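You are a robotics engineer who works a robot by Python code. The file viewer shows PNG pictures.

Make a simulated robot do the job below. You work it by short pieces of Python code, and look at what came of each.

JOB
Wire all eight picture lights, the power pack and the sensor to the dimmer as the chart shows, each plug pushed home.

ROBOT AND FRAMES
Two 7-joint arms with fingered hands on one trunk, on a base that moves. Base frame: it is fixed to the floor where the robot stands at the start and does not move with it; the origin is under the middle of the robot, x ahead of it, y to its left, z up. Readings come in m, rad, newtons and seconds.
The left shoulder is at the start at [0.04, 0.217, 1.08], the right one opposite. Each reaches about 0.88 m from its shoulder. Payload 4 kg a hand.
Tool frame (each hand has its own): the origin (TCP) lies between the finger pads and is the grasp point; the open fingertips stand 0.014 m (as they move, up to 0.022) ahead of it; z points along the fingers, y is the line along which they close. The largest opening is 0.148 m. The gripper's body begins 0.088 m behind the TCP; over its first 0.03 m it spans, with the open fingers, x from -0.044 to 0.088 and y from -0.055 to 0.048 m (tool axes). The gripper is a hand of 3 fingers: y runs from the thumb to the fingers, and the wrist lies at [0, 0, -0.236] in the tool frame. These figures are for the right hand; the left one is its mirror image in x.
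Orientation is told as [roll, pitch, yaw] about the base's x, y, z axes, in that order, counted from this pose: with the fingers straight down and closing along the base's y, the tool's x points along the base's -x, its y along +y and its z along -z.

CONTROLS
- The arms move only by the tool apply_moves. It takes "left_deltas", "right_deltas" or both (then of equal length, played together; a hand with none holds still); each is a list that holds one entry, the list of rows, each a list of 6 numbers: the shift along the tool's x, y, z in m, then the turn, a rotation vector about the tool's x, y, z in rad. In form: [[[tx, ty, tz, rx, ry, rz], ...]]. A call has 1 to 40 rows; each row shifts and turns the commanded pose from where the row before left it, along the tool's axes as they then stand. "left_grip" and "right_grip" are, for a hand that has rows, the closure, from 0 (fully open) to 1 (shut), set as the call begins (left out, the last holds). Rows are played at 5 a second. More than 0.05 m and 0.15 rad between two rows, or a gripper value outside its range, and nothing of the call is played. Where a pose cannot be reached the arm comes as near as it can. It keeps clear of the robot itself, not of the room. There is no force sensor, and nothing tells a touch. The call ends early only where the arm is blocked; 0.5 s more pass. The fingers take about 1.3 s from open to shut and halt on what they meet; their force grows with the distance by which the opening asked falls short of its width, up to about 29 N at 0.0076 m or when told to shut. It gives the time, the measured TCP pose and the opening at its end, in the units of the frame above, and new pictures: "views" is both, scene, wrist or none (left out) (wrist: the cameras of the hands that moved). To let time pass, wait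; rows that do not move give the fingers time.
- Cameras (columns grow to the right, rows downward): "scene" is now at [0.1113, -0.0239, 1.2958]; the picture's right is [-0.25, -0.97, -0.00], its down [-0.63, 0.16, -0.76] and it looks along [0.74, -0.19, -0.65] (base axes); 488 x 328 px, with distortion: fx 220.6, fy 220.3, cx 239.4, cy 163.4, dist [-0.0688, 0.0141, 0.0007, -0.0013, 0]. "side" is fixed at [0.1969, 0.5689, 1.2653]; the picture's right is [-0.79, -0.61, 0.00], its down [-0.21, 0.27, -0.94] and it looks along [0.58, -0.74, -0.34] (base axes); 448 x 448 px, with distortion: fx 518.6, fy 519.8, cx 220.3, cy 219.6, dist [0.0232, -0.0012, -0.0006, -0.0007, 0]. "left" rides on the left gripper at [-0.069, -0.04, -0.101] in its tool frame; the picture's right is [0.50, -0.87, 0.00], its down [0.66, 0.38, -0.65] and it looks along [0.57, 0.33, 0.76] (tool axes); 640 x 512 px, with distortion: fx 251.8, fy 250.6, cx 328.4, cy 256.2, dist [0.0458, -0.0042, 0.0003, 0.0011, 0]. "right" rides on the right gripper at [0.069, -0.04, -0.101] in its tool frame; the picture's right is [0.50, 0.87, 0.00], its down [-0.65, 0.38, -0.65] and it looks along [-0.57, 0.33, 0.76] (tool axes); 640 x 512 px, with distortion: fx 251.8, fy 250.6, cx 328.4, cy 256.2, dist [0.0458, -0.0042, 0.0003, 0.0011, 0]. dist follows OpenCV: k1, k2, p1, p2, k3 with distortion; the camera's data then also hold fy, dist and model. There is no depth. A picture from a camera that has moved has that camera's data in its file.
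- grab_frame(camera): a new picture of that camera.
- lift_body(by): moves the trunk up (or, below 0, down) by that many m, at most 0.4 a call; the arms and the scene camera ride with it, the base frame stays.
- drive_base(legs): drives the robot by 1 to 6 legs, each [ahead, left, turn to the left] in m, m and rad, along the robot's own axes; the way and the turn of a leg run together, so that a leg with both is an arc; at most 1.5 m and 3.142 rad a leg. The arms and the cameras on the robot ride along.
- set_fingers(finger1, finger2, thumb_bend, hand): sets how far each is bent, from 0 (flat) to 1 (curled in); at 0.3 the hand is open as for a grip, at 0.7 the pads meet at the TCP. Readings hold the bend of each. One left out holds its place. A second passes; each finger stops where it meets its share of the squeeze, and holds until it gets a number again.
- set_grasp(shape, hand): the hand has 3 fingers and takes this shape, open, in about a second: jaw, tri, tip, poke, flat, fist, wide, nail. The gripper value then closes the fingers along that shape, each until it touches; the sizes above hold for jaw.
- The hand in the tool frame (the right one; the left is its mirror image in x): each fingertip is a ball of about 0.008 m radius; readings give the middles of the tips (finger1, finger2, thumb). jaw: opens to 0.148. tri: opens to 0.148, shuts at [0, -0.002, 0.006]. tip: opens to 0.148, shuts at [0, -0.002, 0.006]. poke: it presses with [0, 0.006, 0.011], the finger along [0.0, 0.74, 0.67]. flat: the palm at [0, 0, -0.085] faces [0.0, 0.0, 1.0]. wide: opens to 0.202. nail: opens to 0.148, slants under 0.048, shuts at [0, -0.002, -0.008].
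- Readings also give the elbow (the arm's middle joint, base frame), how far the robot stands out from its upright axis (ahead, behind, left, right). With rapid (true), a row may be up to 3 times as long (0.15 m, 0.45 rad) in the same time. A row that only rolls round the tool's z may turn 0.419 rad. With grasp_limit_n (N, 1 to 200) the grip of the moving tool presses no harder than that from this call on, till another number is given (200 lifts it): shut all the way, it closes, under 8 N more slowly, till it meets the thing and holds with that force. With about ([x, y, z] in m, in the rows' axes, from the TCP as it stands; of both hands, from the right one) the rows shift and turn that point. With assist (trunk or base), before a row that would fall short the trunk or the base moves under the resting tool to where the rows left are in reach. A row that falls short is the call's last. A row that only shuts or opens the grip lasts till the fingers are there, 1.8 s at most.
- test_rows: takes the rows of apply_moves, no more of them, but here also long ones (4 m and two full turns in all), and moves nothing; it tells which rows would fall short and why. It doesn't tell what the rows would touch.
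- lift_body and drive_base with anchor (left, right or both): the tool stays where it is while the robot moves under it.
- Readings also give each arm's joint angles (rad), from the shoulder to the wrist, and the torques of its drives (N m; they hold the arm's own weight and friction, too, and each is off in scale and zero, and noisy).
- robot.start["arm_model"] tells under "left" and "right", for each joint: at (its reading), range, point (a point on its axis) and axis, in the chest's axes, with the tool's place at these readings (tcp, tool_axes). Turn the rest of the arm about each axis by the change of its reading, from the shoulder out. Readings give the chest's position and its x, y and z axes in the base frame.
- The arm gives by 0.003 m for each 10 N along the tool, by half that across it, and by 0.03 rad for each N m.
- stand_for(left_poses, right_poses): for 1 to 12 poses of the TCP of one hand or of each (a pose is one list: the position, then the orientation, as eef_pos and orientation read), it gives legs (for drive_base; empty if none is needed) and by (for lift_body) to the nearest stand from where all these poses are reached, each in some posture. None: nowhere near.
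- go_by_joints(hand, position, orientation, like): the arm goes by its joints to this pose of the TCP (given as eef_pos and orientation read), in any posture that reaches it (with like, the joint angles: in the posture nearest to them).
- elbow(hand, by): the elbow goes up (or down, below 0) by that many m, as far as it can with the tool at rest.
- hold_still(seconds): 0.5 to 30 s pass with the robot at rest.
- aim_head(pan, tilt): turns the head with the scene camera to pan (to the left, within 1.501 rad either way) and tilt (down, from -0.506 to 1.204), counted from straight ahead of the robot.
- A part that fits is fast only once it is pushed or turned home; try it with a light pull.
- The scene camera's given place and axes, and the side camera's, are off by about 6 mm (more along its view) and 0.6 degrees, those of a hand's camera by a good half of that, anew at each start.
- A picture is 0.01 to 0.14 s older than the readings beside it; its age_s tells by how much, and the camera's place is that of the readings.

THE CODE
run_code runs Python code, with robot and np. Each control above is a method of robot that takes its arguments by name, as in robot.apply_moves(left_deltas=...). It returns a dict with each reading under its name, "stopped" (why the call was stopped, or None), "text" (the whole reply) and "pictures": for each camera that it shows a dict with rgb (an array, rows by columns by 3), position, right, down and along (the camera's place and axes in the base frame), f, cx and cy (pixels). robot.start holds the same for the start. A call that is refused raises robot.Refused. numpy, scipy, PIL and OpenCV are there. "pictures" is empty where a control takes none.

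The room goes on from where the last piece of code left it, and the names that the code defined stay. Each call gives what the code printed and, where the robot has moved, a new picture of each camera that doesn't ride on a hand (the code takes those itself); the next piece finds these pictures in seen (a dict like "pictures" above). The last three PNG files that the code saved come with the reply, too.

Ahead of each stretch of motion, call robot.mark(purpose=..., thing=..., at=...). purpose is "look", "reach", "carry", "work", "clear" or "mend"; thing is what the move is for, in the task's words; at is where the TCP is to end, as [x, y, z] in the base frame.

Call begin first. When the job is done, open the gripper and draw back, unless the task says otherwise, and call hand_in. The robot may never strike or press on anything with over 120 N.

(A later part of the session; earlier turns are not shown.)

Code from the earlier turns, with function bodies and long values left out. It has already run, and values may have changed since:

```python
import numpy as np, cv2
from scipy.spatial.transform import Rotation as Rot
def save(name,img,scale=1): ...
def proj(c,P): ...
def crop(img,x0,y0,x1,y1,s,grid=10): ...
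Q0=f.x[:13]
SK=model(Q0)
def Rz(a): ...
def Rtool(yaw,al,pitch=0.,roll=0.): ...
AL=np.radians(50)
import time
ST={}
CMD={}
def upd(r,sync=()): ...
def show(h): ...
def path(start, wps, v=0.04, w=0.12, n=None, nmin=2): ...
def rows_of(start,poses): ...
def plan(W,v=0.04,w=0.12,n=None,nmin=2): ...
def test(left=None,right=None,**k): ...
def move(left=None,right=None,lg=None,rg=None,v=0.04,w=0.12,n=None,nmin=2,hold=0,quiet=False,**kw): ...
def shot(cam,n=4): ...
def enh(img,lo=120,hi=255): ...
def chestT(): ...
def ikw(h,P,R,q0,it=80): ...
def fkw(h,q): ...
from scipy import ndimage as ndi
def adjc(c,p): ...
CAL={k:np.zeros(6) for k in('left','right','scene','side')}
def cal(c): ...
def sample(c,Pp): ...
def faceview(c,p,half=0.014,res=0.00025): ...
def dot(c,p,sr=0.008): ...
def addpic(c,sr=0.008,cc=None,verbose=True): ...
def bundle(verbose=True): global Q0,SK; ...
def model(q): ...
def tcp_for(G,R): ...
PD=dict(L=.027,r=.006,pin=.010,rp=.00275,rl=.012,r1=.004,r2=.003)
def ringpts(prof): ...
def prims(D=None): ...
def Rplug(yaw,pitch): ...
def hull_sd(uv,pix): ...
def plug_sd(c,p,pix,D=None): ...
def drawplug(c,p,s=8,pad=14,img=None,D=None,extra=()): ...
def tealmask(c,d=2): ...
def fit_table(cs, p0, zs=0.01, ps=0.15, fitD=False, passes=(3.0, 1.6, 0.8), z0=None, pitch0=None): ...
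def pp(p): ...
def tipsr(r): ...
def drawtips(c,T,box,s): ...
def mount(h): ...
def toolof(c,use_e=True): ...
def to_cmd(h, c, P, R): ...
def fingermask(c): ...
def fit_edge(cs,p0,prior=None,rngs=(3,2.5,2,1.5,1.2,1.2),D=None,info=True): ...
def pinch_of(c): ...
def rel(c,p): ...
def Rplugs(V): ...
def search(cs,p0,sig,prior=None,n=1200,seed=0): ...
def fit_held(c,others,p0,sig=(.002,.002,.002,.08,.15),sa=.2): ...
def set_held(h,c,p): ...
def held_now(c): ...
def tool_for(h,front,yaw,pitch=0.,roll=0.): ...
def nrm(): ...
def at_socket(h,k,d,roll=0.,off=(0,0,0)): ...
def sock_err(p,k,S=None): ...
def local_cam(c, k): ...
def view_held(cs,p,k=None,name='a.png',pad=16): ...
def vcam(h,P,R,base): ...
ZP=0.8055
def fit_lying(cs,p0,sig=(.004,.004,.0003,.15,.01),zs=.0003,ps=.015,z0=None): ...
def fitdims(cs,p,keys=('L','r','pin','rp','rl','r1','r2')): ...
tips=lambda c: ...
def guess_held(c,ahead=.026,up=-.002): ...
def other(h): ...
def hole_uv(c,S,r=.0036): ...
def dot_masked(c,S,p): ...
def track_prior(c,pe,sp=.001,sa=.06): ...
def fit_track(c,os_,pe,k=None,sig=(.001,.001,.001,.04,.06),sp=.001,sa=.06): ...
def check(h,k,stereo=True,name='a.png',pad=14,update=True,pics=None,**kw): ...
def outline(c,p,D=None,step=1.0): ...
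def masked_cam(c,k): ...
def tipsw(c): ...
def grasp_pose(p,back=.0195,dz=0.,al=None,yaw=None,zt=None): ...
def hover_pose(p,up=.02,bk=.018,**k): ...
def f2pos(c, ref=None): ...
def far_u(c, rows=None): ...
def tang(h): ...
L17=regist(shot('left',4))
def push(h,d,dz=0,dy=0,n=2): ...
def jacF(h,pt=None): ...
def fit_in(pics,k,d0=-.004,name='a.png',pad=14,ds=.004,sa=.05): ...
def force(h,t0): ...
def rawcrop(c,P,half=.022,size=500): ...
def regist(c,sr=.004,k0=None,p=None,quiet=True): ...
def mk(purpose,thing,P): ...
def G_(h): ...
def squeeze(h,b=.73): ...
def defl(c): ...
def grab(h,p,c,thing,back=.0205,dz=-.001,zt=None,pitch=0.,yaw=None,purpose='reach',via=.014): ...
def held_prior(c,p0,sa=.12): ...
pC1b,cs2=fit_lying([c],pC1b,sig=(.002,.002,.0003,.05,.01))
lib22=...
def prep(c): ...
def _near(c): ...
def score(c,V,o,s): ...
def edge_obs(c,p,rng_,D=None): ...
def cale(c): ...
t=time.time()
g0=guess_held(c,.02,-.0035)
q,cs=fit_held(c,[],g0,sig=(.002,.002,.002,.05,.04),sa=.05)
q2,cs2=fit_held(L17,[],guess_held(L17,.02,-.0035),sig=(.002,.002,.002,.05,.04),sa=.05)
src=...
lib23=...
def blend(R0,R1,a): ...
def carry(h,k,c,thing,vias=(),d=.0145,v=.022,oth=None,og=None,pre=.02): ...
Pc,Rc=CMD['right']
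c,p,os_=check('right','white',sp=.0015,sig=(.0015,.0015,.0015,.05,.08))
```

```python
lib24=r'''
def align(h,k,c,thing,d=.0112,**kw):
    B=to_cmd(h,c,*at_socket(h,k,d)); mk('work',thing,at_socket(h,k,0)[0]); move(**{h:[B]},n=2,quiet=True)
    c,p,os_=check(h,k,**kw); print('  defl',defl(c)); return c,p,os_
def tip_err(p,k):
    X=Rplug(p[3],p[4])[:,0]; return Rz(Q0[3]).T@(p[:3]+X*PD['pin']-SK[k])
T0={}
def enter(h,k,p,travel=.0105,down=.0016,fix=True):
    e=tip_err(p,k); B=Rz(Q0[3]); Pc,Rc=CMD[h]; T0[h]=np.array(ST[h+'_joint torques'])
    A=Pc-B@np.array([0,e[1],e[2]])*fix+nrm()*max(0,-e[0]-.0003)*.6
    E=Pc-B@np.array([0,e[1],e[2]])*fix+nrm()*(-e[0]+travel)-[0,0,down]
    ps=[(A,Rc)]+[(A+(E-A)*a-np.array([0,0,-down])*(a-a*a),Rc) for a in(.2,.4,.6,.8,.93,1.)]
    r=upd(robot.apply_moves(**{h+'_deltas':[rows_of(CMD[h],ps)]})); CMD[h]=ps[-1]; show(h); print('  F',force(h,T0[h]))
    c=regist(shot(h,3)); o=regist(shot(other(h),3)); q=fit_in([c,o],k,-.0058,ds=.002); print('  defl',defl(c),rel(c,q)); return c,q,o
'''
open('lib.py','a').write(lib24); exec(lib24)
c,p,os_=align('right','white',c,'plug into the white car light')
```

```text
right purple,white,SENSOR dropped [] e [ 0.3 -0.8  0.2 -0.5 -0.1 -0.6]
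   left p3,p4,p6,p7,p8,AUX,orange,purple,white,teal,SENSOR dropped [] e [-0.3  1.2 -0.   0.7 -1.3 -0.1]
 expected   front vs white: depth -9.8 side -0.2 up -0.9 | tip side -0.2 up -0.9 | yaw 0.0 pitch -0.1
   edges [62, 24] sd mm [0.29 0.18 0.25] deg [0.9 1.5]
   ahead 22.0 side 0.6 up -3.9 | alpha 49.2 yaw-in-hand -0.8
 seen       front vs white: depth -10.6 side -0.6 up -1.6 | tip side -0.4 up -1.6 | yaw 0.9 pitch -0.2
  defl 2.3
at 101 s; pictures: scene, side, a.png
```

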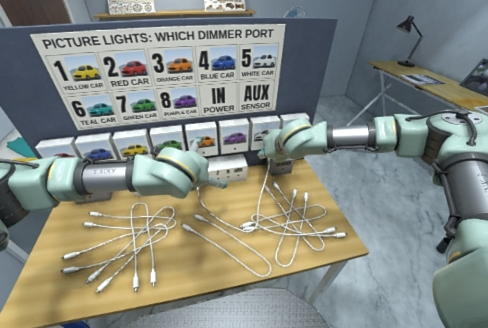

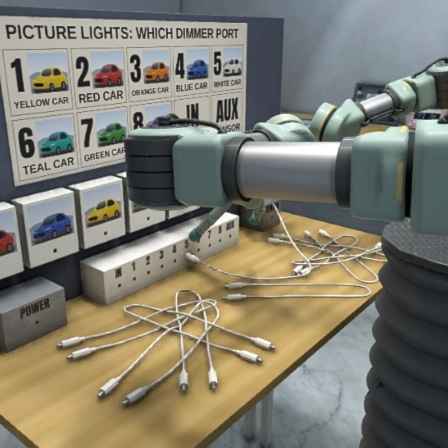

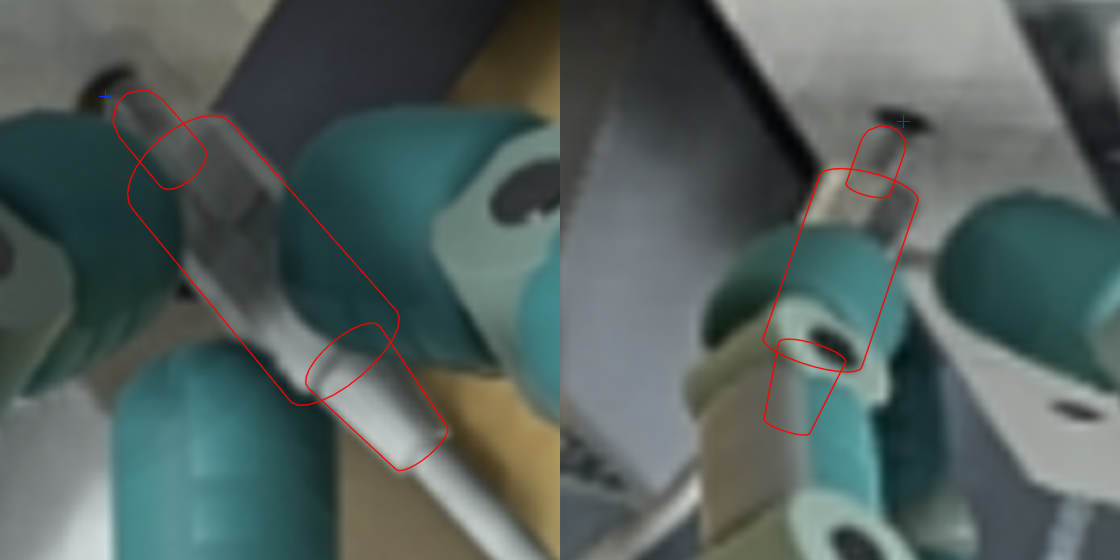

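```python
push('right',-.001,dz=.0017,dy=.0004,n=1)
c=shot('right',2); print(defl(c))
squeeze('right')
c,p,os_=check('right','white',sp=.0015); print(defl(c))
```

```text
right t=102.0 pos [ 0.8555 -0.4058  0.9338] m-c mm [-0.6 -0.9 -2. ] rot [ 0.004 -0.002  0.001] gap 0.0079 q [ 1.67  0.84 -1.92  1.87  0.98 -1.17 -1.38] elb [ 0.51 -0.61  1.17]
   tips [[11.1, 4.7, 7.1], [-10.1, 4.2, 5.7], [-0.6, -15.3, 6.0]] bend [0.67, 0.69, 0.66]
2.1
   tips [[9.8, 2.6, 5.6], [-10.2, 0.9, 4.8], [-0.6, -15.3, 6.0]]
   right purple,white,SENSOR dropped [] e [-1.1  0.9  0.1  0.6  1.3 -0.6]
   left p3,p4,p6,p7,p8,AUX,orange,purple,white,teal,SENSOR dropped [] e [-0.4  1.3 -0.   0.6 -1.2 -0. ]
 expected   front vs white: depth -11.9 side 0.9 up 0.9 | tip side 1.0 up 0.9 | yaw 0.8 pitch -0.2
   edges [55, 11] sd mm [0.35 0.22 0.35] deg [0.8 1.4]
   ahead 20.2 side 0.6 up -8.1 | alpha 51.9 yaw-in-hand -1.0
 seen       front vs white: depth -13.3 side 1.6 up -1.4 | tip side 1.7 up -1.9 | yaw 0.9 pitch -2.9
4.8
at 103 s; pictures: scene, side, a.png
```

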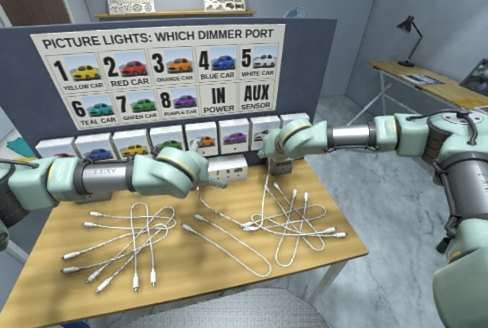

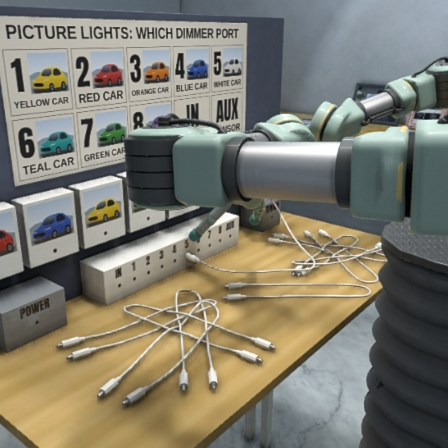

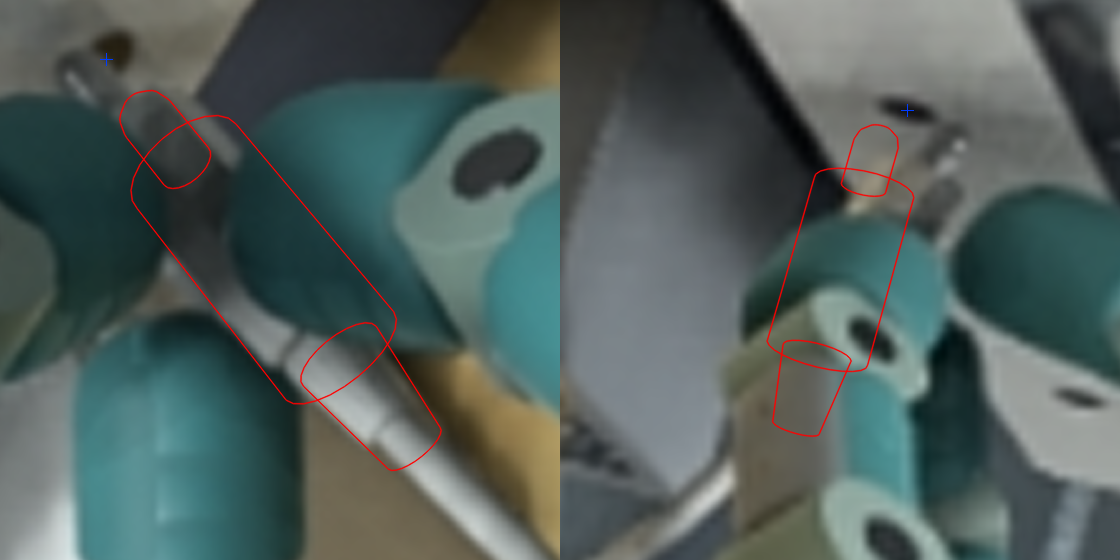

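```python
push('right',-.005,n=2)
c=regist(shot('right',4)); o=regist(shot('left',4))
g0=guess_held(c,.021,-.004); g0[4]+=.2; g0[2]+=.004
q,cs=fit_held(c,[o],g0,sig=(.002,.002,.003,.06,.15),sa=.25); sock_err(q,'white'); print(defl(c))
save('a.png',np.hstack([drawplug(x,q,pad=14,extra=[SK['white']]) for x in cs]))
```

```text
right t=103.5 pos [ 0.8512 -0.4071  0.9338] m-c mm [ 0.1 -2.4 -2. ] rot [ 0.004 -0.002  0.001] gap 0.0058 q [ 1.67  0.84 -1.92  1.88  0.98 -1.18 -1.37] elb [ 0.5  -0.62  1.17]
   tips [[9.8, 2.6, 5.6], [-8.7, 0.9, 4.8], [-0.6, -15.3, 6.0]] bend [0.69, 0.7, 0.66]
   right purple,white,SENSOR dropped [] e [-0.  -0.6  0.4  1.8 -0.5  0.2]
   left p3,p4,p6,p7,p8,AUX,orange,purple,white,SENSOR dropped [] e [-0.4  1.2  0.   0.4 -1.   0. ]
   edges [72, 42] sd mm [0.14 0.11 0.14] deg [0.5 0.8]
front [ 0.8759 -0.408   0.9263] yaw -5.7 pitch 10.9 | ahead 21.6 side -0.2 up -6.8 | alpha 38.2 yaw-in-hand 4.1
   front vs white: depth -14.6 side -0.5 up 5.0 | tip side -1.2 up 6.8 | yaw -4.3 pitch 10.9
4.8
at 104 s; pictures: scene, side, a.png
```

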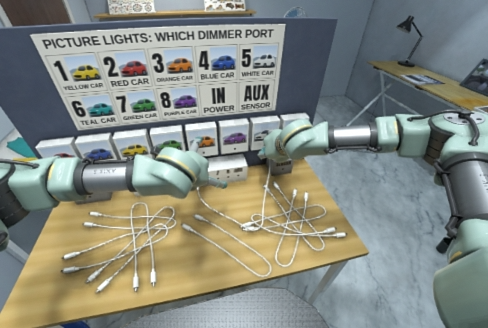

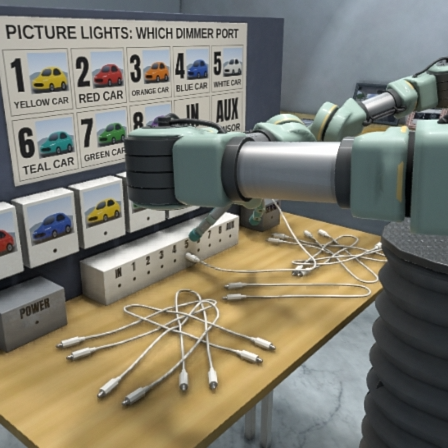

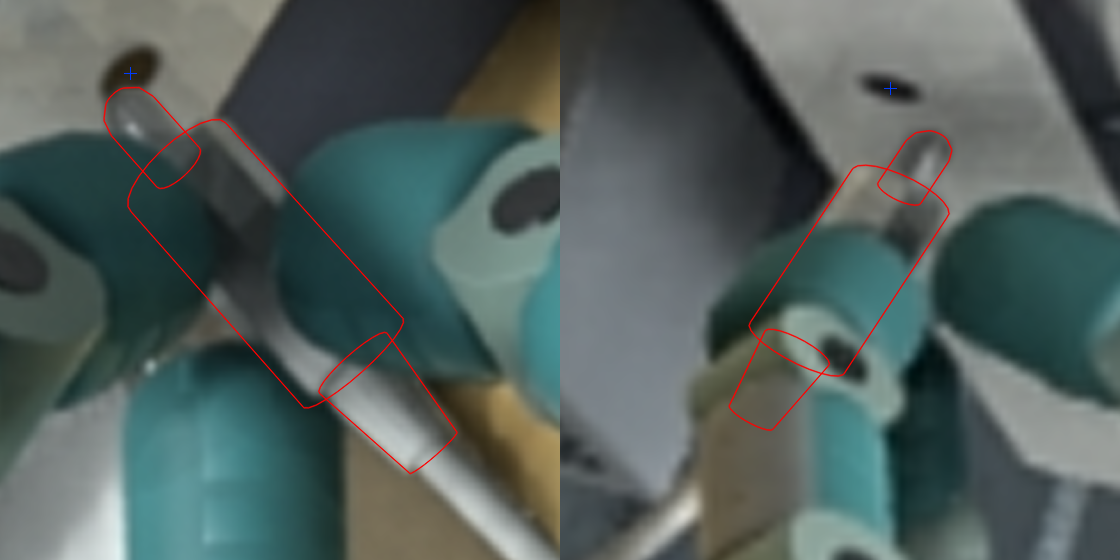

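```python
pset=np.array([.815,-.335,ZP,np.radians(-8),0])
Pg,Rg=to_cmd('right',c,*grasp_pose(pset,.0215,-.0015))
mk('mend','plug for the white car light: grip anew',Pg)
Pc,Rc=CMD['right']
r=move(right=[(Pc+[-.025,.02,-.02],Rc),(Pg+[0,0,.025],Rg),(Pg+[0,0,.004],Rg)],v=.022)
r=move(right=[(Pg,Rg)],rg=.905,n=2)
c1=regist(shot('right',4)); o=regist(shot('left',4))
q,cs=fit_lying([c1,o],pset,sig=(.003,.002,.0003,.08,.01)); print(defl(c1),rel(c1,q))
save('a.png',np.hstack([drawplug(x,q,pad=14) for x in cs]),.75)
```

```text
right t=105.8 pos [ 0.7944 -0.3329  0.8202] m-c mm [ 0.2 -1.6  0.5] rot [ 0.001 -0.001  0.   ] gap 0.0058 q [ 1.4   0.63 -1.95  1.96  0.8  -1.58 -0.81] elb [ 0.55 -0.56  1.09]
   tips [[9.8, 2.6, 5.6], [-8.7, 0.9, 4.8], [-0.6, -15.3, 6.0]] bend [0.69, 0.7, 0.66]
right t=106.7 pos [ 0.7951 -0.3341  0.816 ] m-c mm [ 0.9 -2.8  0.3] rot [ 0.001 -0.001  0.   ] gap 0.0114 q [ 1.4   0.63 -1.96  1.96  0.79 -1.57 -0.81] elb [ 0.55 -0.55  1.08]
   tips [[13.3, 2.4, 6.4], [-12.0, 0.4, 4.8], [-0.6, -15.3, 6.0]] bend [0.67, 0.69, 0.66]
   right AUX,blue,yellow,green,orange dropped [] e [-0.2  0.4 -0.4 -2.  -0.4  1.4]
   left p3,p4,p6,p7,p8,AUX,orange,purple,white,teal,SENSOR dropped [] e [-0.4  1.2 -0.   0.4 -1.1  0. ]
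   edges [91, 34] sd mm [0.17 0.11 0.17] deg [0.4 0.5]
front [ 0.8197 -0.3384  0.8053] yaw -11.1 pitch -0.0
6.1 ahead 22.9 side 0.2 up -5.6 | alpha 49.8 yaw-in-hand 3.1
at 107 s; pictures: scene, side, a.png
```

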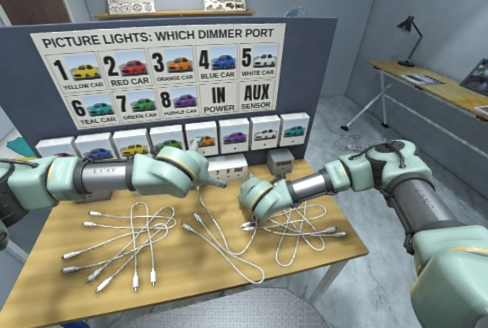

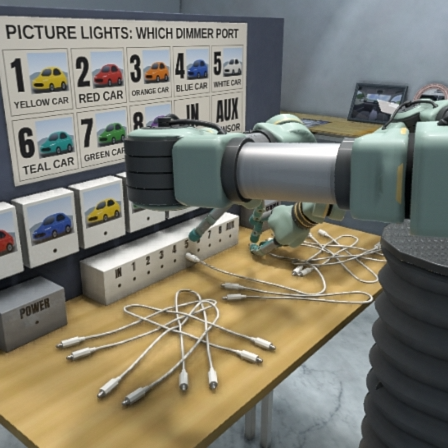

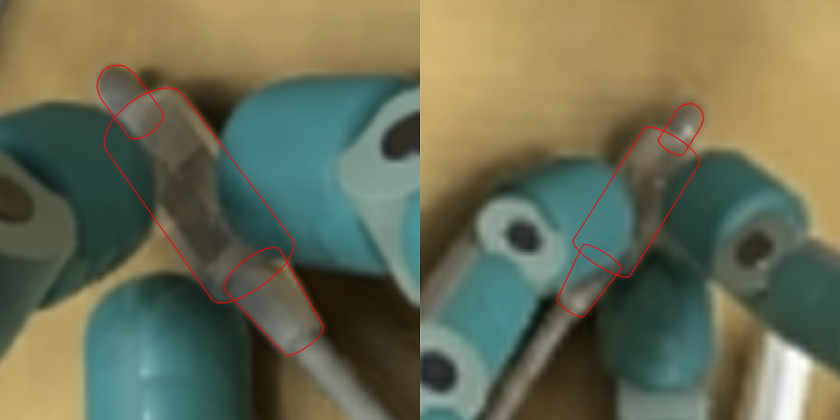

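```python
Pg2,Rg2=to_cmd('right',c1,*grasp_pose(q,.0205,-.001)); print(Pg2-CMD['right'][0])
r=move(right=[(Pg2,Rg2)],rg=.86,n=2)
c1=regist(shot('right',4))
q,cs=fit_lying([c1],q,sig=(.002,.002,.0003,.06,.01)); print(defl(c1),rel(c1,q),tipsw(c1))
save('a.png',np.hstack([drawplug(x,q,pad=14) for x in cs]),.75)
```

```text
[ 0.0057 -0.0018 -0.0016]
right t=107.9 pos [ 0.7997 -0.334   0.8152] m-c mm [-0.2 -0.9  1.1] rot [0.    0.001 0.005] gap 0.0191 q [ 1.39  0.61 -1.94  1.93  0.82 -1.62 -0.77] elb [ 0.55 -0.54  1.08]
   tips [[15.4, 4.7, 4.2], [-13.8, 3.9, 5.0], [-0.1, -18.3, 5.8]] bend [0.67, 0.67, 0.65]
   right yellow,green,orange dropped [] e [-0.1 -0.3 -0.1  0.6  0.8 -0.8]
   edges [91] sd mm [0.3  0.18 0.32] deg [0.5 0.8]
front [ 0.8234 -0.335   0.8056] yaw -2.1 pitch -0.1
4.8 ahead 23.3 side 0.5 up -2.9 | alpha 50.2 yaw-in-hand -8.8 [[ 0.7968 -0.348   0.8085]
 [ 0.8035 -0.3195  0.8086]
 [ 0.8155 -0.3357  0.8251]]
at 108 s; pictures: scene, side, a.png
```

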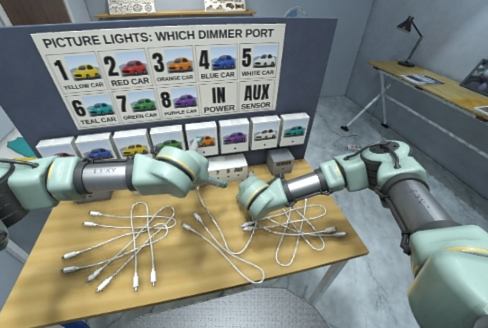

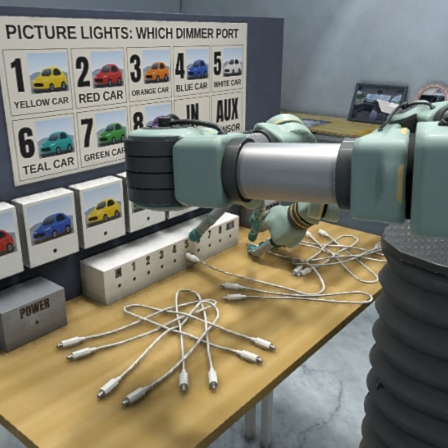

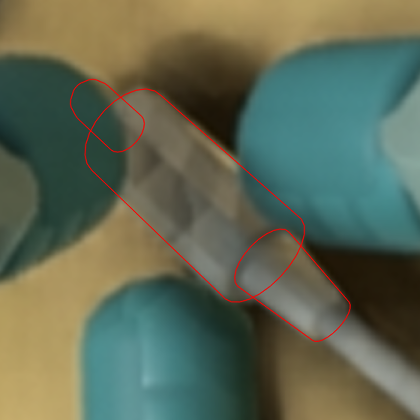

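```python
lib25=r'''
def grab(h,p,c,thing,back=.0205,dz=-.001,zt=None,pitch=0.,yaw=None,purpose='reach',via=.014,pre=.905):
    if pitch:
        X=Rplug(p[3],p[4])[:,0]; R=Rtool(p[3],AL,pitch); P=p[:3]-back*X+[0,0,dz]-R@[0,.0074,.006]
    else: P,R=grasp_pose(p,back,dz,zt=zt,yaw=yaw)
    Pc,Rc=to_cmd(h,c,P,R); mk(purpose,thing,Pc)
    move(**{h:[(Pc+[0,0,via]-.002*Rz(p[3])[:,0]*(via>.01),Rc),(Pc,Rc)],G_(h):pre},v=.008,nmin=4,grasp_limit_n=200,quiet=True)
    c1=regist(shot(h,3)); q,cs1=fit_lying([c1],p,sig=(.002,.002,.0003,.06,.01),z0=zt,ps=.015 if not pitch else .2); print('  before squeeze: defl',defl(c1),rel(c1,q))
    G,_=pinch_of(c1); a=(q[:3]-G)@Rz(q[3])[:,0]
    if not .016<a<.0232:
        save('a.png',drawplug(cs1[0],q,pad=14),.75); print('  NOT squeezed'); return c1,q
    squeeze(h); c2=regist(shot(h,3))
    g0=guess_held(c2,a,-.0035); q2,cs2=fit_held(c2,[],g0,sig=(.002,.002,.002,.05,.04),sa=.05); print('  after squeeze: defl',defl(c2)); set_held(h,c2,q2); show(h)
    save('a.png',np.hstack([drawplug(cs1[0],q,pad=14),drawplug(cs2[0],q2,pad=14)]),.6)
    return c2,q2
'''
open('lib.py','a').write(lib25); exec(lib25)
c,q=grab('right',q,c1,'plug for the white car light',dz=-.0003,via=.005,purpose='mend',pre=.885)
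```

```text
right red,blue,yellow,green,orange dropped [] e [-0.6 -0.1 -1.3  0.7 -0.1 -1. ]
   edges [105] sd mm [0.25 0.19 0.29] deg [0.4 0.6]
front [ 0.8245 -0.3346  0.8058] yaw -0.8 pitch 0.3
  before squeeze: defl 0.1 ahead 22.3 side 1.0 up -1.8 | alpha 49.9 yaw-in-hand -1.6
   tips [[11.0, 3.1, 6.6], [-12.0, 3.5, 6.5], [-0.3, -17.3, 5.7]]
   right red,blue,yellow,green,orange dropped [] e [-0.4 -0.3 -0.5 -1.1 -1.3 -0.4]
   edges [88] sd mm [0.56 0.4  0.66] deg [0.7 1.1]
front [ 0.8278 -0.3353  0.8056] yaw -3.4 pitch 0.9 | ahead 22.8 side 0.6 up -2.2 | alpha 49.2 yaw-in-hand 1.1
  after squeeze: defl 4.7
right t=110.3 pos [ 0.8024 -0.3348  0.8159] m-c mm [-1.  -0.2  1.9] rot [ 0.004 -0.001  0.001] gap 0.0077 q [ 1.4   0.67 -1.97  1.94  0.69 -1.4  -0.94] elb [ 0.54 -0.57  1.09]
   tips [[11.0, 3.1, 6.6], [-12.0, 3.5, 6.5], [-0.3, -17.3, 5.7]] bend [0.68, 0.68, 0.65]
at 110 s; pictures: scene, side, a.png
```

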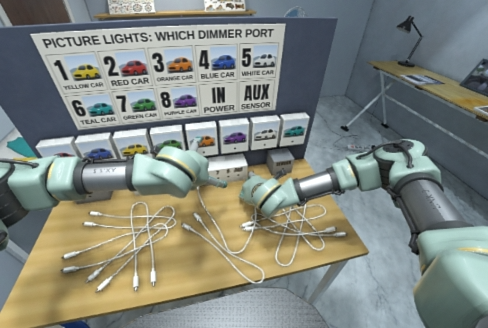

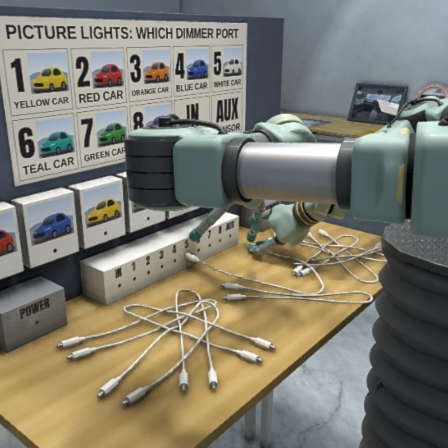

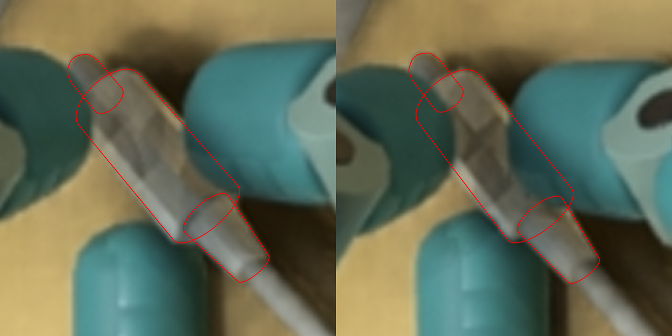

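```python
src=open('lib.py').read()
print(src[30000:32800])
show('left');show('right')
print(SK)
sc=shot('scene'); sd=shot('side'); cl=shot('left'); cr=shot('right')
save('a.png',np.hstack([cl['rgb'],cr['rgb']]))
save('b.png',sc['rgb'],2.2); save('c.png',sd['rgb'],2)
```

```text
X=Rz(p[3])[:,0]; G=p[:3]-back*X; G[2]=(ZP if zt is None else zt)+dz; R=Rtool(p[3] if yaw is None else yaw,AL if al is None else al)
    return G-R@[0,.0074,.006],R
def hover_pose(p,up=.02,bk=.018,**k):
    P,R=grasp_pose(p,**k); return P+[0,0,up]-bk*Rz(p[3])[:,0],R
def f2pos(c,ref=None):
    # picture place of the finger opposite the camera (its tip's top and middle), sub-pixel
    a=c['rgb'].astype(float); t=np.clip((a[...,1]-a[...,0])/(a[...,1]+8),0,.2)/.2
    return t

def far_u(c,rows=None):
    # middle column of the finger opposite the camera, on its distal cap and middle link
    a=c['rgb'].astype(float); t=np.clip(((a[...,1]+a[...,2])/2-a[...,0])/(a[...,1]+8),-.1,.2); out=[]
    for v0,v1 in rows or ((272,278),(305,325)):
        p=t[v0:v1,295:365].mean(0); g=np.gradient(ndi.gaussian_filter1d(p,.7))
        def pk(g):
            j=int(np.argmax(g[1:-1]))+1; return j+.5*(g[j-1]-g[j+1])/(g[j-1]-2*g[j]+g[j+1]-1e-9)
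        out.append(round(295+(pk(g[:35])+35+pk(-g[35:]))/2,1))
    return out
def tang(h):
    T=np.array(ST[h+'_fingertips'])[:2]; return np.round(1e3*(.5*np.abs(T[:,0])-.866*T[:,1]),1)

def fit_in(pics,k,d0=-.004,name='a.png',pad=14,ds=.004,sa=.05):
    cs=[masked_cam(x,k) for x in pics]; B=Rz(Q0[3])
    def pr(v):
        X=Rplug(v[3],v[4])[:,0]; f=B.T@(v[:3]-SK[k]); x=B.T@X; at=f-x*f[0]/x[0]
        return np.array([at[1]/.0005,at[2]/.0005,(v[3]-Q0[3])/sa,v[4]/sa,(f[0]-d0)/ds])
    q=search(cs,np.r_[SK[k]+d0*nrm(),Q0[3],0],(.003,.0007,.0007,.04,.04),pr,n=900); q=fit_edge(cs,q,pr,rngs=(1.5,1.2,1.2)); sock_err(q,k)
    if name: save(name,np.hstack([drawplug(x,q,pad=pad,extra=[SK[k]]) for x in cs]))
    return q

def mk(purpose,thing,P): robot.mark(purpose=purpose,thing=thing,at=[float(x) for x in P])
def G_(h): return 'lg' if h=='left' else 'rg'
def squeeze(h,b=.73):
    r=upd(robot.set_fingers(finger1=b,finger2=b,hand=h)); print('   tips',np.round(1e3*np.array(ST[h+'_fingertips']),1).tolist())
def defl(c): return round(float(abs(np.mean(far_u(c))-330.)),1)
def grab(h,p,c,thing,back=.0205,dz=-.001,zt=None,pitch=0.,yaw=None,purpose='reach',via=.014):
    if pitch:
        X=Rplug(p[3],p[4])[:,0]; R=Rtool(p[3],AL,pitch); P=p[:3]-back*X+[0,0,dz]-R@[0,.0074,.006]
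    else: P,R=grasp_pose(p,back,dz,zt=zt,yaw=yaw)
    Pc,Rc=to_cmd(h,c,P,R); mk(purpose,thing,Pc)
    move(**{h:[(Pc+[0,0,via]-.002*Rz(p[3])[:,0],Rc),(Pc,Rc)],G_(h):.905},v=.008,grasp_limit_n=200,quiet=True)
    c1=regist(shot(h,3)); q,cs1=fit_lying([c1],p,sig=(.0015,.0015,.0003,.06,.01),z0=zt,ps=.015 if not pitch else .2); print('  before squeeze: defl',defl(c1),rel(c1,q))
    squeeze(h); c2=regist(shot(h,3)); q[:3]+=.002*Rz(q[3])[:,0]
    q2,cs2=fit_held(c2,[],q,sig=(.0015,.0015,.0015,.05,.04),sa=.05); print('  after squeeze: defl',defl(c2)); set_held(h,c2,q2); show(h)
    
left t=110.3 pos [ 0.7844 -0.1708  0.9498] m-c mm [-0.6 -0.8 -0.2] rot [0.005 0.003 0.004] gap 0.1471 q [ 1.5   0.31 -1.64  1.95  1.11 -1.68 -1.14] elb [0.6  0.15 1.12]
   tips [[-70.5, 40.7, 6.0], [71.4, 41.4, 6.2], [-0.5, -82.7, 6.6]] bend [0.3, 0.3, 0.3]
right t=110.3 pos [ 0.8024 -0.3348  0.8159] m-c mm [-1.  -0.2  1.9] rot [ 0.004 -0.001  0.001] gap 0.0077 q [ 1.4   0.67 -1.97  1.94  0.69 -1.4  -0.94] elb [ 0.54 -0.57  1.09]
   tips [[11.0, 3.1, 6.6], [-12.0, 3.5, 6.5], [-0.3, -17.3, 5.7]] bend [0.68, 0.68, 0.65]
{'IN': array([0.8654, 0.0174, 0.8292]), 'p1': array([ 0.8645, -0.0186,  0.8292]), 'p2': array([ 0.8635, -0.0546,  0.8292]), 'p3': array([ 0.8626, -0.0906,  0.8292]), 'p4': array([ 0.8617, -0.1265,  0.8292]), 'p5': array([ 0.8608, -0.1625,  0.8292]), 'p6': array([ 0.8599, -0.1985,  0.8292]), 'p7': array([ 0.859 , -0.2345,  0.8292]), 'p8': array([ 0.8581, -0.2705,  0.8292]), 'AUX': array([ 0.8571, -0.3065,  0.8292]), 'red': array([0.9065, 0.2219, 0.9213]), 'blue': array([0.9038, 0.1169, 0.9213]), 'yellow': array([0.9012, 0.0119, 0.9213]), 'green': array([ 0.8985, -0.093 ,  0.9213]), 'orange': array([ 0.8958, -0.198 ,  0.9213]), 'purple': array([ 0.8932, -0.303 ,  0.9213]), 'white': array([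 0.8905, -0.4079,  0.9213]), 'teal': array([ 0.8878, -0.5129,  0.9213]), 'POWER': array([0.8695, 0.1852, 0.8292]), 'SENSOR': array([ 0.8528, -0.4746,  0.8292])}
at 110 s; pictures: a.png, b.png, c.png
```

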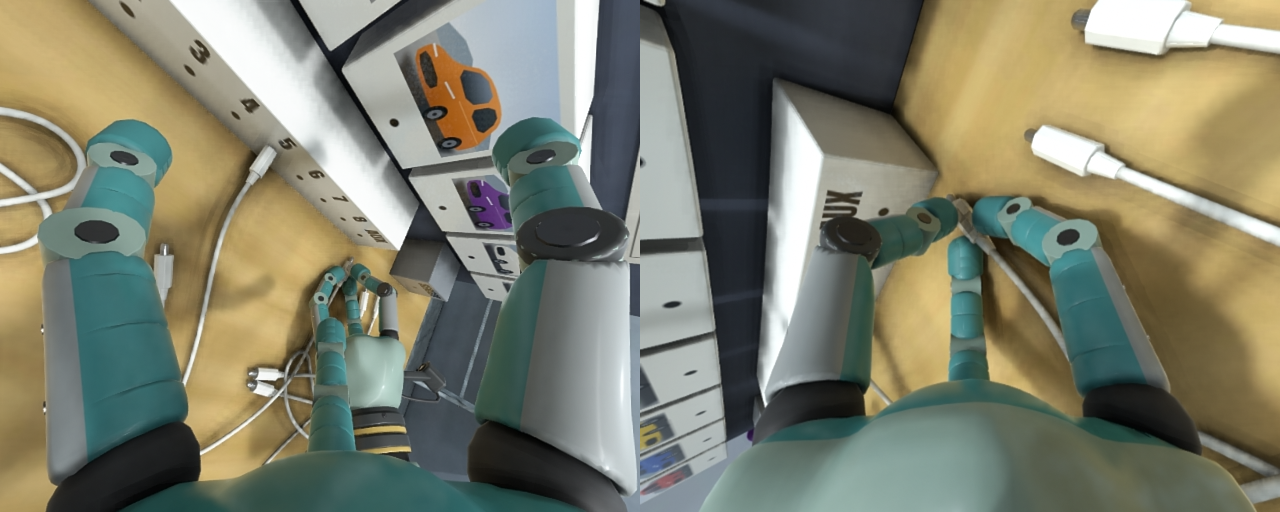

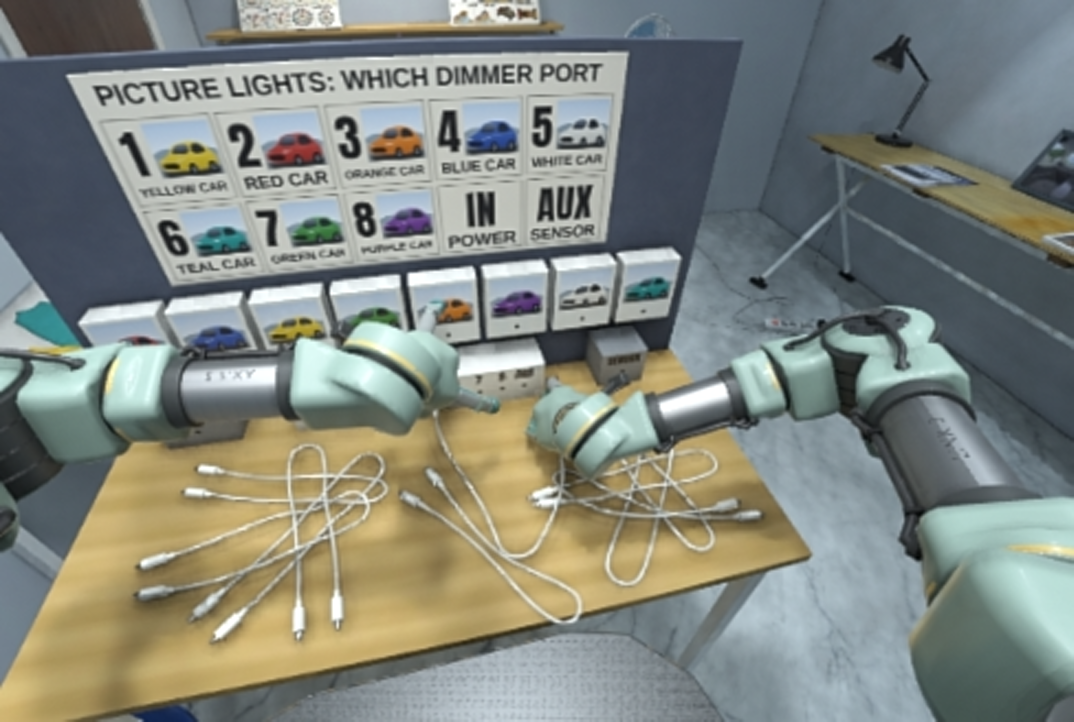

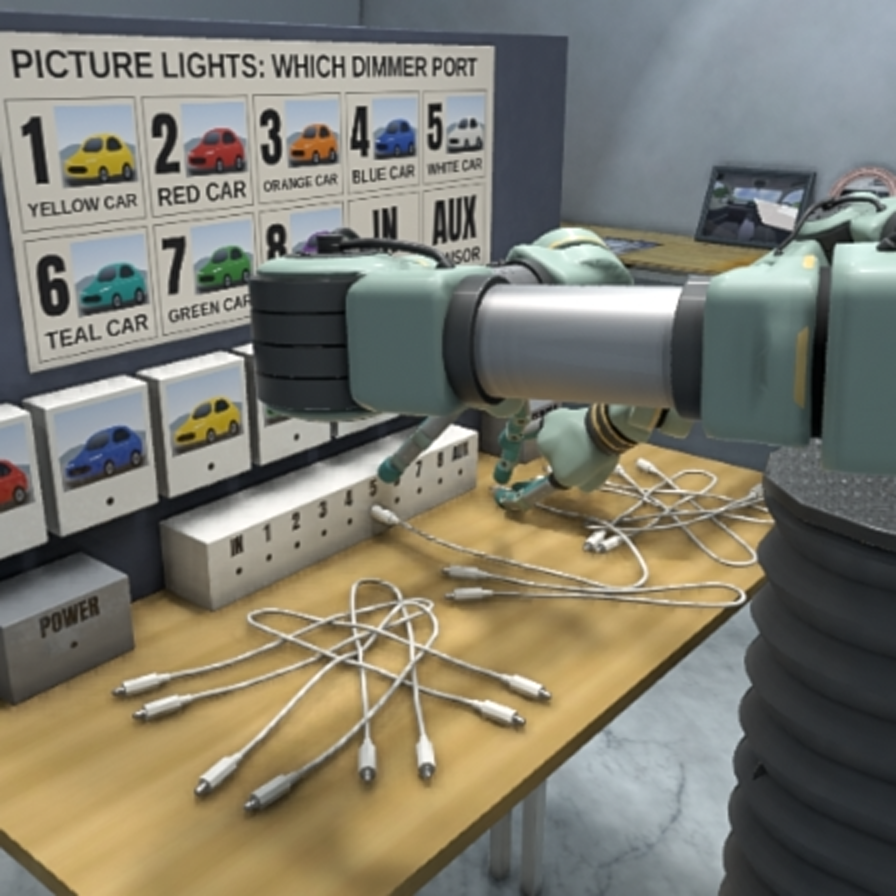

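```python
Pc,Rc=CMD['right']
carry('right','white',c,'plug of the port 5 cable, to the white light',vias=[(Pc+[0,0,.025],0),(Pc+[0.01,-.04,.08],.6)])
c,p,os_=check('right','white',sp=.002,sig=(.0015,.0015,.0015,.05,.08)); print(defl(c))
```

```text
right t=112.8 pos [ 0.8507 -0.4085  0.9291] m-c mm [-1.1 -0.8 -1. ] rot [-0.001 -0.001  0.003] gap 0.0097 q [ 1.7   0.84 -1.97  1.88  0.95 -1.13 -1.37] elb [ 0.5  -0.61  1.17]
   tips [[11.0, 5.1, 7.1], [-12.5, 5.6, 6.9], [-0.3, -17.3, 5.7]] bend [0.67, 0.67, 0.65]
   right purple,white,SENSOR dropped [] e [ 0.7 -0.8 -1.1 -0.9 -0.   0.1]
   left p3,p4,p6,p7,p8,AUX,orange,purple,white dropped [] e [-0.4  1.2 -0.   0.5 -0.8  0.1]
 expected   front vs white: depth -13.8 side -1.2 up -1.6 | tip side -1.2 up -1.6 | yaw 0.0 pitch 0.0
   edges [89, 40] sd mm [0.16 0.11 0.15] deg [0.6 0.9]
   ahead 23.2 side 1.1 up -3.1 | alpha 50.8 yaw-in-hand 1.3
 seen       front vs white: depth -14.5 side -1.6 up -5.1 | tip side -1.7 up -5.3 | yaw -0.2 pitch -1.6
1.4
at 114 s; pictures: scene, side, a.png
```

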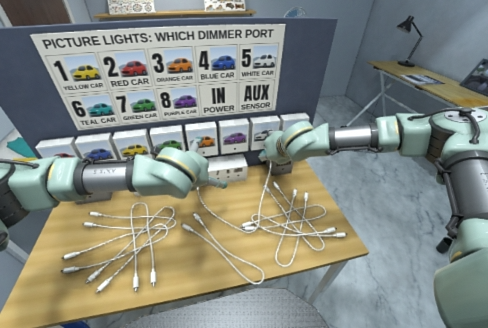

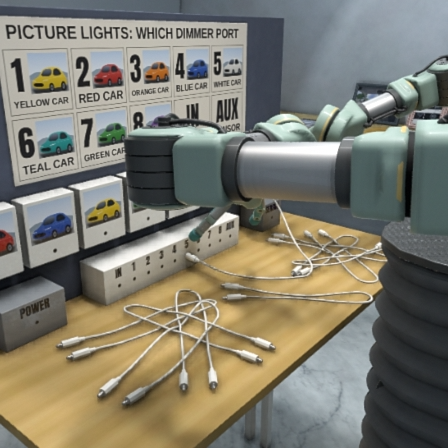

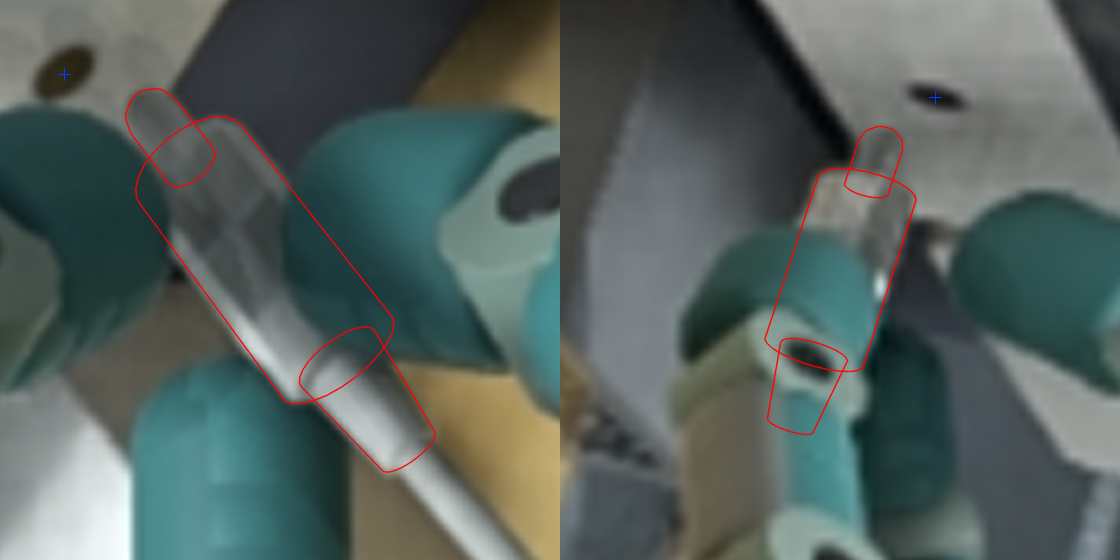

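```python
c,p,os_=align('right','white',c,'plug into the white light',d=.012)
```

```text
right purple,white,SENSOR dropped [] e [ 0.4 -1.4 -0.2 -1.3 -1.7 -0.8]
   left p3,p4,p6,p7,p8,AUX,orange,purple,white,teal dropped [] e [-0.3  1.1 -0.   0.5 -1.1 -0.1]
 expected   front vs white: depth -12.5 side -1.2 up -0.1 | tip side -1.2 up -0.1 | yaw -0.2 pitch -0.2
   edges [33, 31] sd mm [0.34 0.48 0.35] deg [1. 1.]
   ahead 22.1 side 3.7 up -4.3 | alpha 48.6 yaw-in-hand 1.7
 seen       front vs white: depth -13.4 side -1.8 up 0.1 | tip side -1.9 up 0.4 | yaw -0.6 pitch 2.1
  defl 1.0
at 115 s; pictures: scene, side, a.png
```

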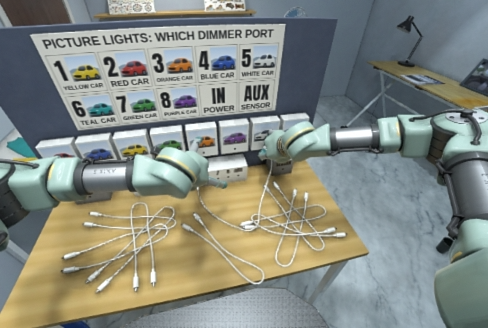

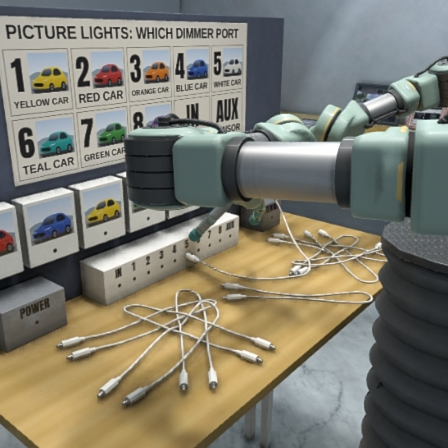

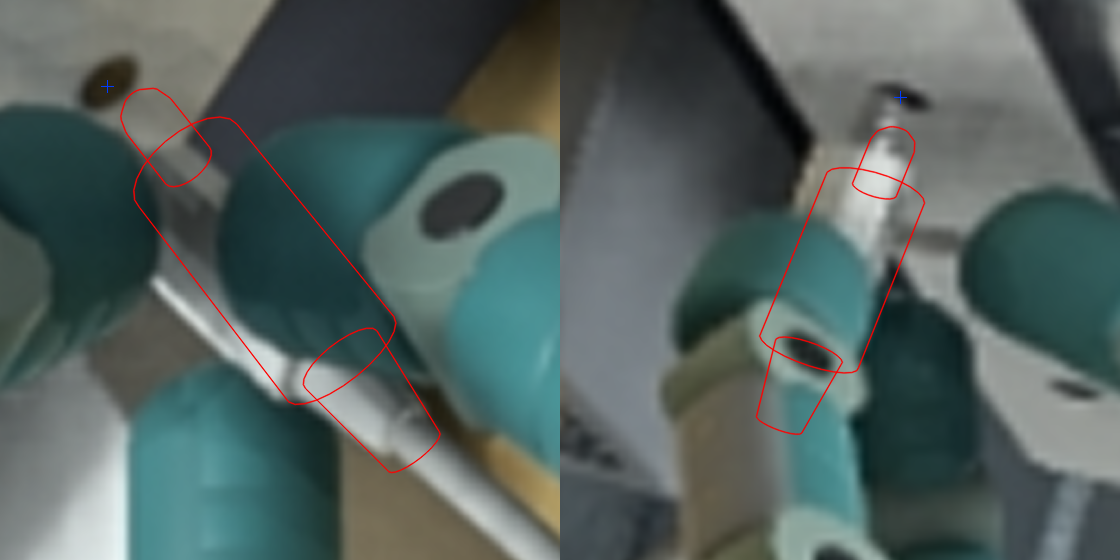

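```python
show('right')
c2=shot('right',4); o2=shot('left',4)
u=proj(cal(o2),SK['white']).astype(int)
save('a.png',np.hstack([crop(c['rgb'],270,170,400,300,5,20),crop(c2['rgb'],270,170,400,300,5,20)]))
save('b.png',np.hstack([crop(x['rgb'],u[0]-45,u[1]-20,u[0]+35,u[1]+60,8,20) for x in(os_[0],o2)]))
print(c['tips'],c2['tips'],ST['time_s'])
```

```text
right t=115.2 pos [ 0.8536 -0.407   0.9343] m-c mm [-0.3 -0.8 -0.2] rot [ 0.002  0.001 -0.001] gap 0.0058 q [ 1.69  0.85 -1.96  1.88  0.91 -1.12 -1.35] elb [ 0.51 -0.62  1.17]
   tips [[7.2, 2.9, 6.5], [-12.9, 7.0, 7.1], [-0.3, -17.3, 5.7]] bend [0.69, 0.65, 0.65]
[[ 0.0072  0.0029  0.0065]
 [-0.0129  0.007   0.0071]
 [-0.0003 -0.0173  0.0057]] [[ 0.0072  0.0029  0.0065]
 [-0.0129  0.007   0.0071]
 [-0.0003 -0.0173  0.0057]] 115.2
at 115 s; pictures: a.png, b.png
```

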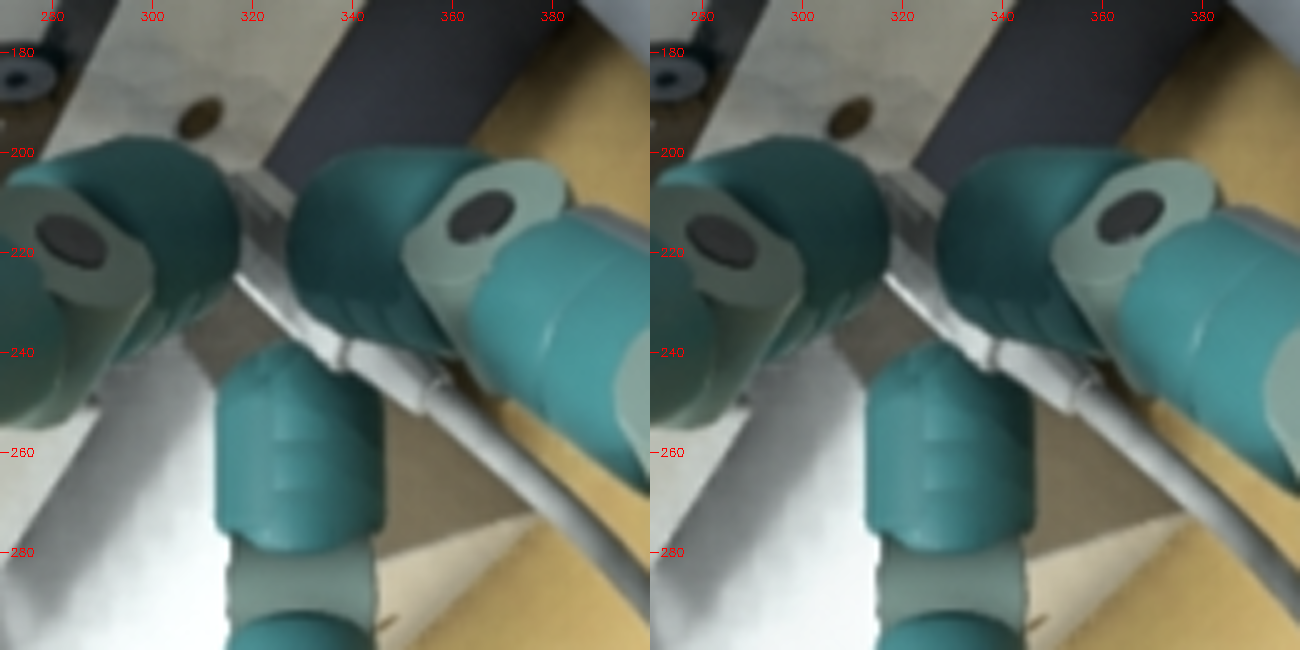

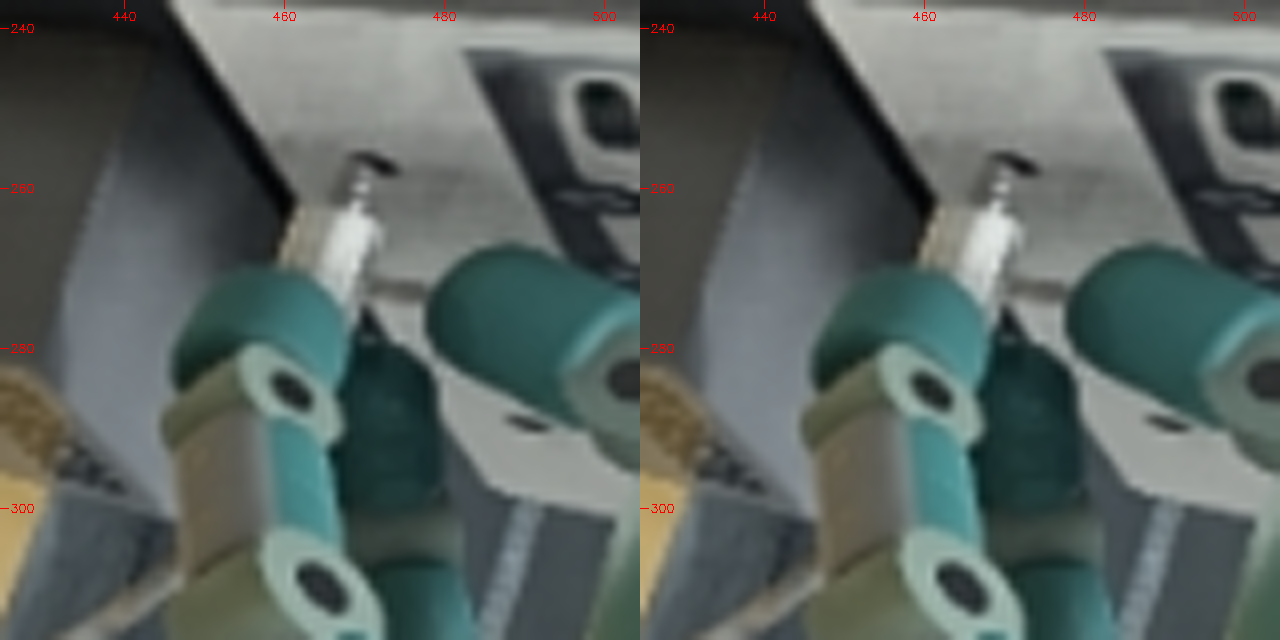

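```python
o=os_[0]
def fit_free(pics,p0,k=None,sig=(.003,.003,.003,.2,.12),seed=0,name='a.png'):
    cs=[masked_cam(x,k) for x in pics]; p0=np.array(p0,float)
    pr=lambda v:(v-p0)/(np.array(sig)*2.5)
    q=search(cs,p0,sig,pr,n=2000,seed=seed); q=fit_edge(cs,q,pr,rngs=(1.5,1.2,1.2)); print('  ',rel(pics[0],q))
    if k: sock_err(q,k)
    if name: save(name,np.hstack([drawplug(x,q,pad=14,extra=[SK[k]] if k else []) for x in cs]))
    return q
p0=np.r_[SK['white']-.010*nrm()+[0,0.000,-.003],Q0[3]+.2,0]
q=fit_free([c,o],p0,'white')
q2=fit_free([c,o],p0,'white',seed=3,name='b.png')
print(tipsw(c)-SK['white'])
```

```text
edges [46, 46] sd mm [0.3  0.14 0.2 ] deg [0.8 1.5]
   ahead 15.9 side 2.3 up -6.0 | alpha 41.8 yaw-in-hand -4.8
   front vs white: depth -18.8 side 1.4 up 0.1 | tip side 2.4 up 1.6 | yaw 6.0 pitch 8.9
   edges [50, 45] sd mm [0.3  0.13 0.18] deg [0.6 1. ]
   ahead 15.7 side 1.6 up -7.2 | alpha 38.2 yaw-in-hand -2.7
   front vs white: depth -18.6 side 1.6 up -0.1 | tip side 2.2 up 2.0 | yaw 3.9 pitch 12.5
[[-0.0345 -0.0071  0.0052]
 [-0.0366  0.0131  0.0018]
 [-0.0223  0.0003  0.0214]]
at 115 s; pictures: a.png, b.png
```

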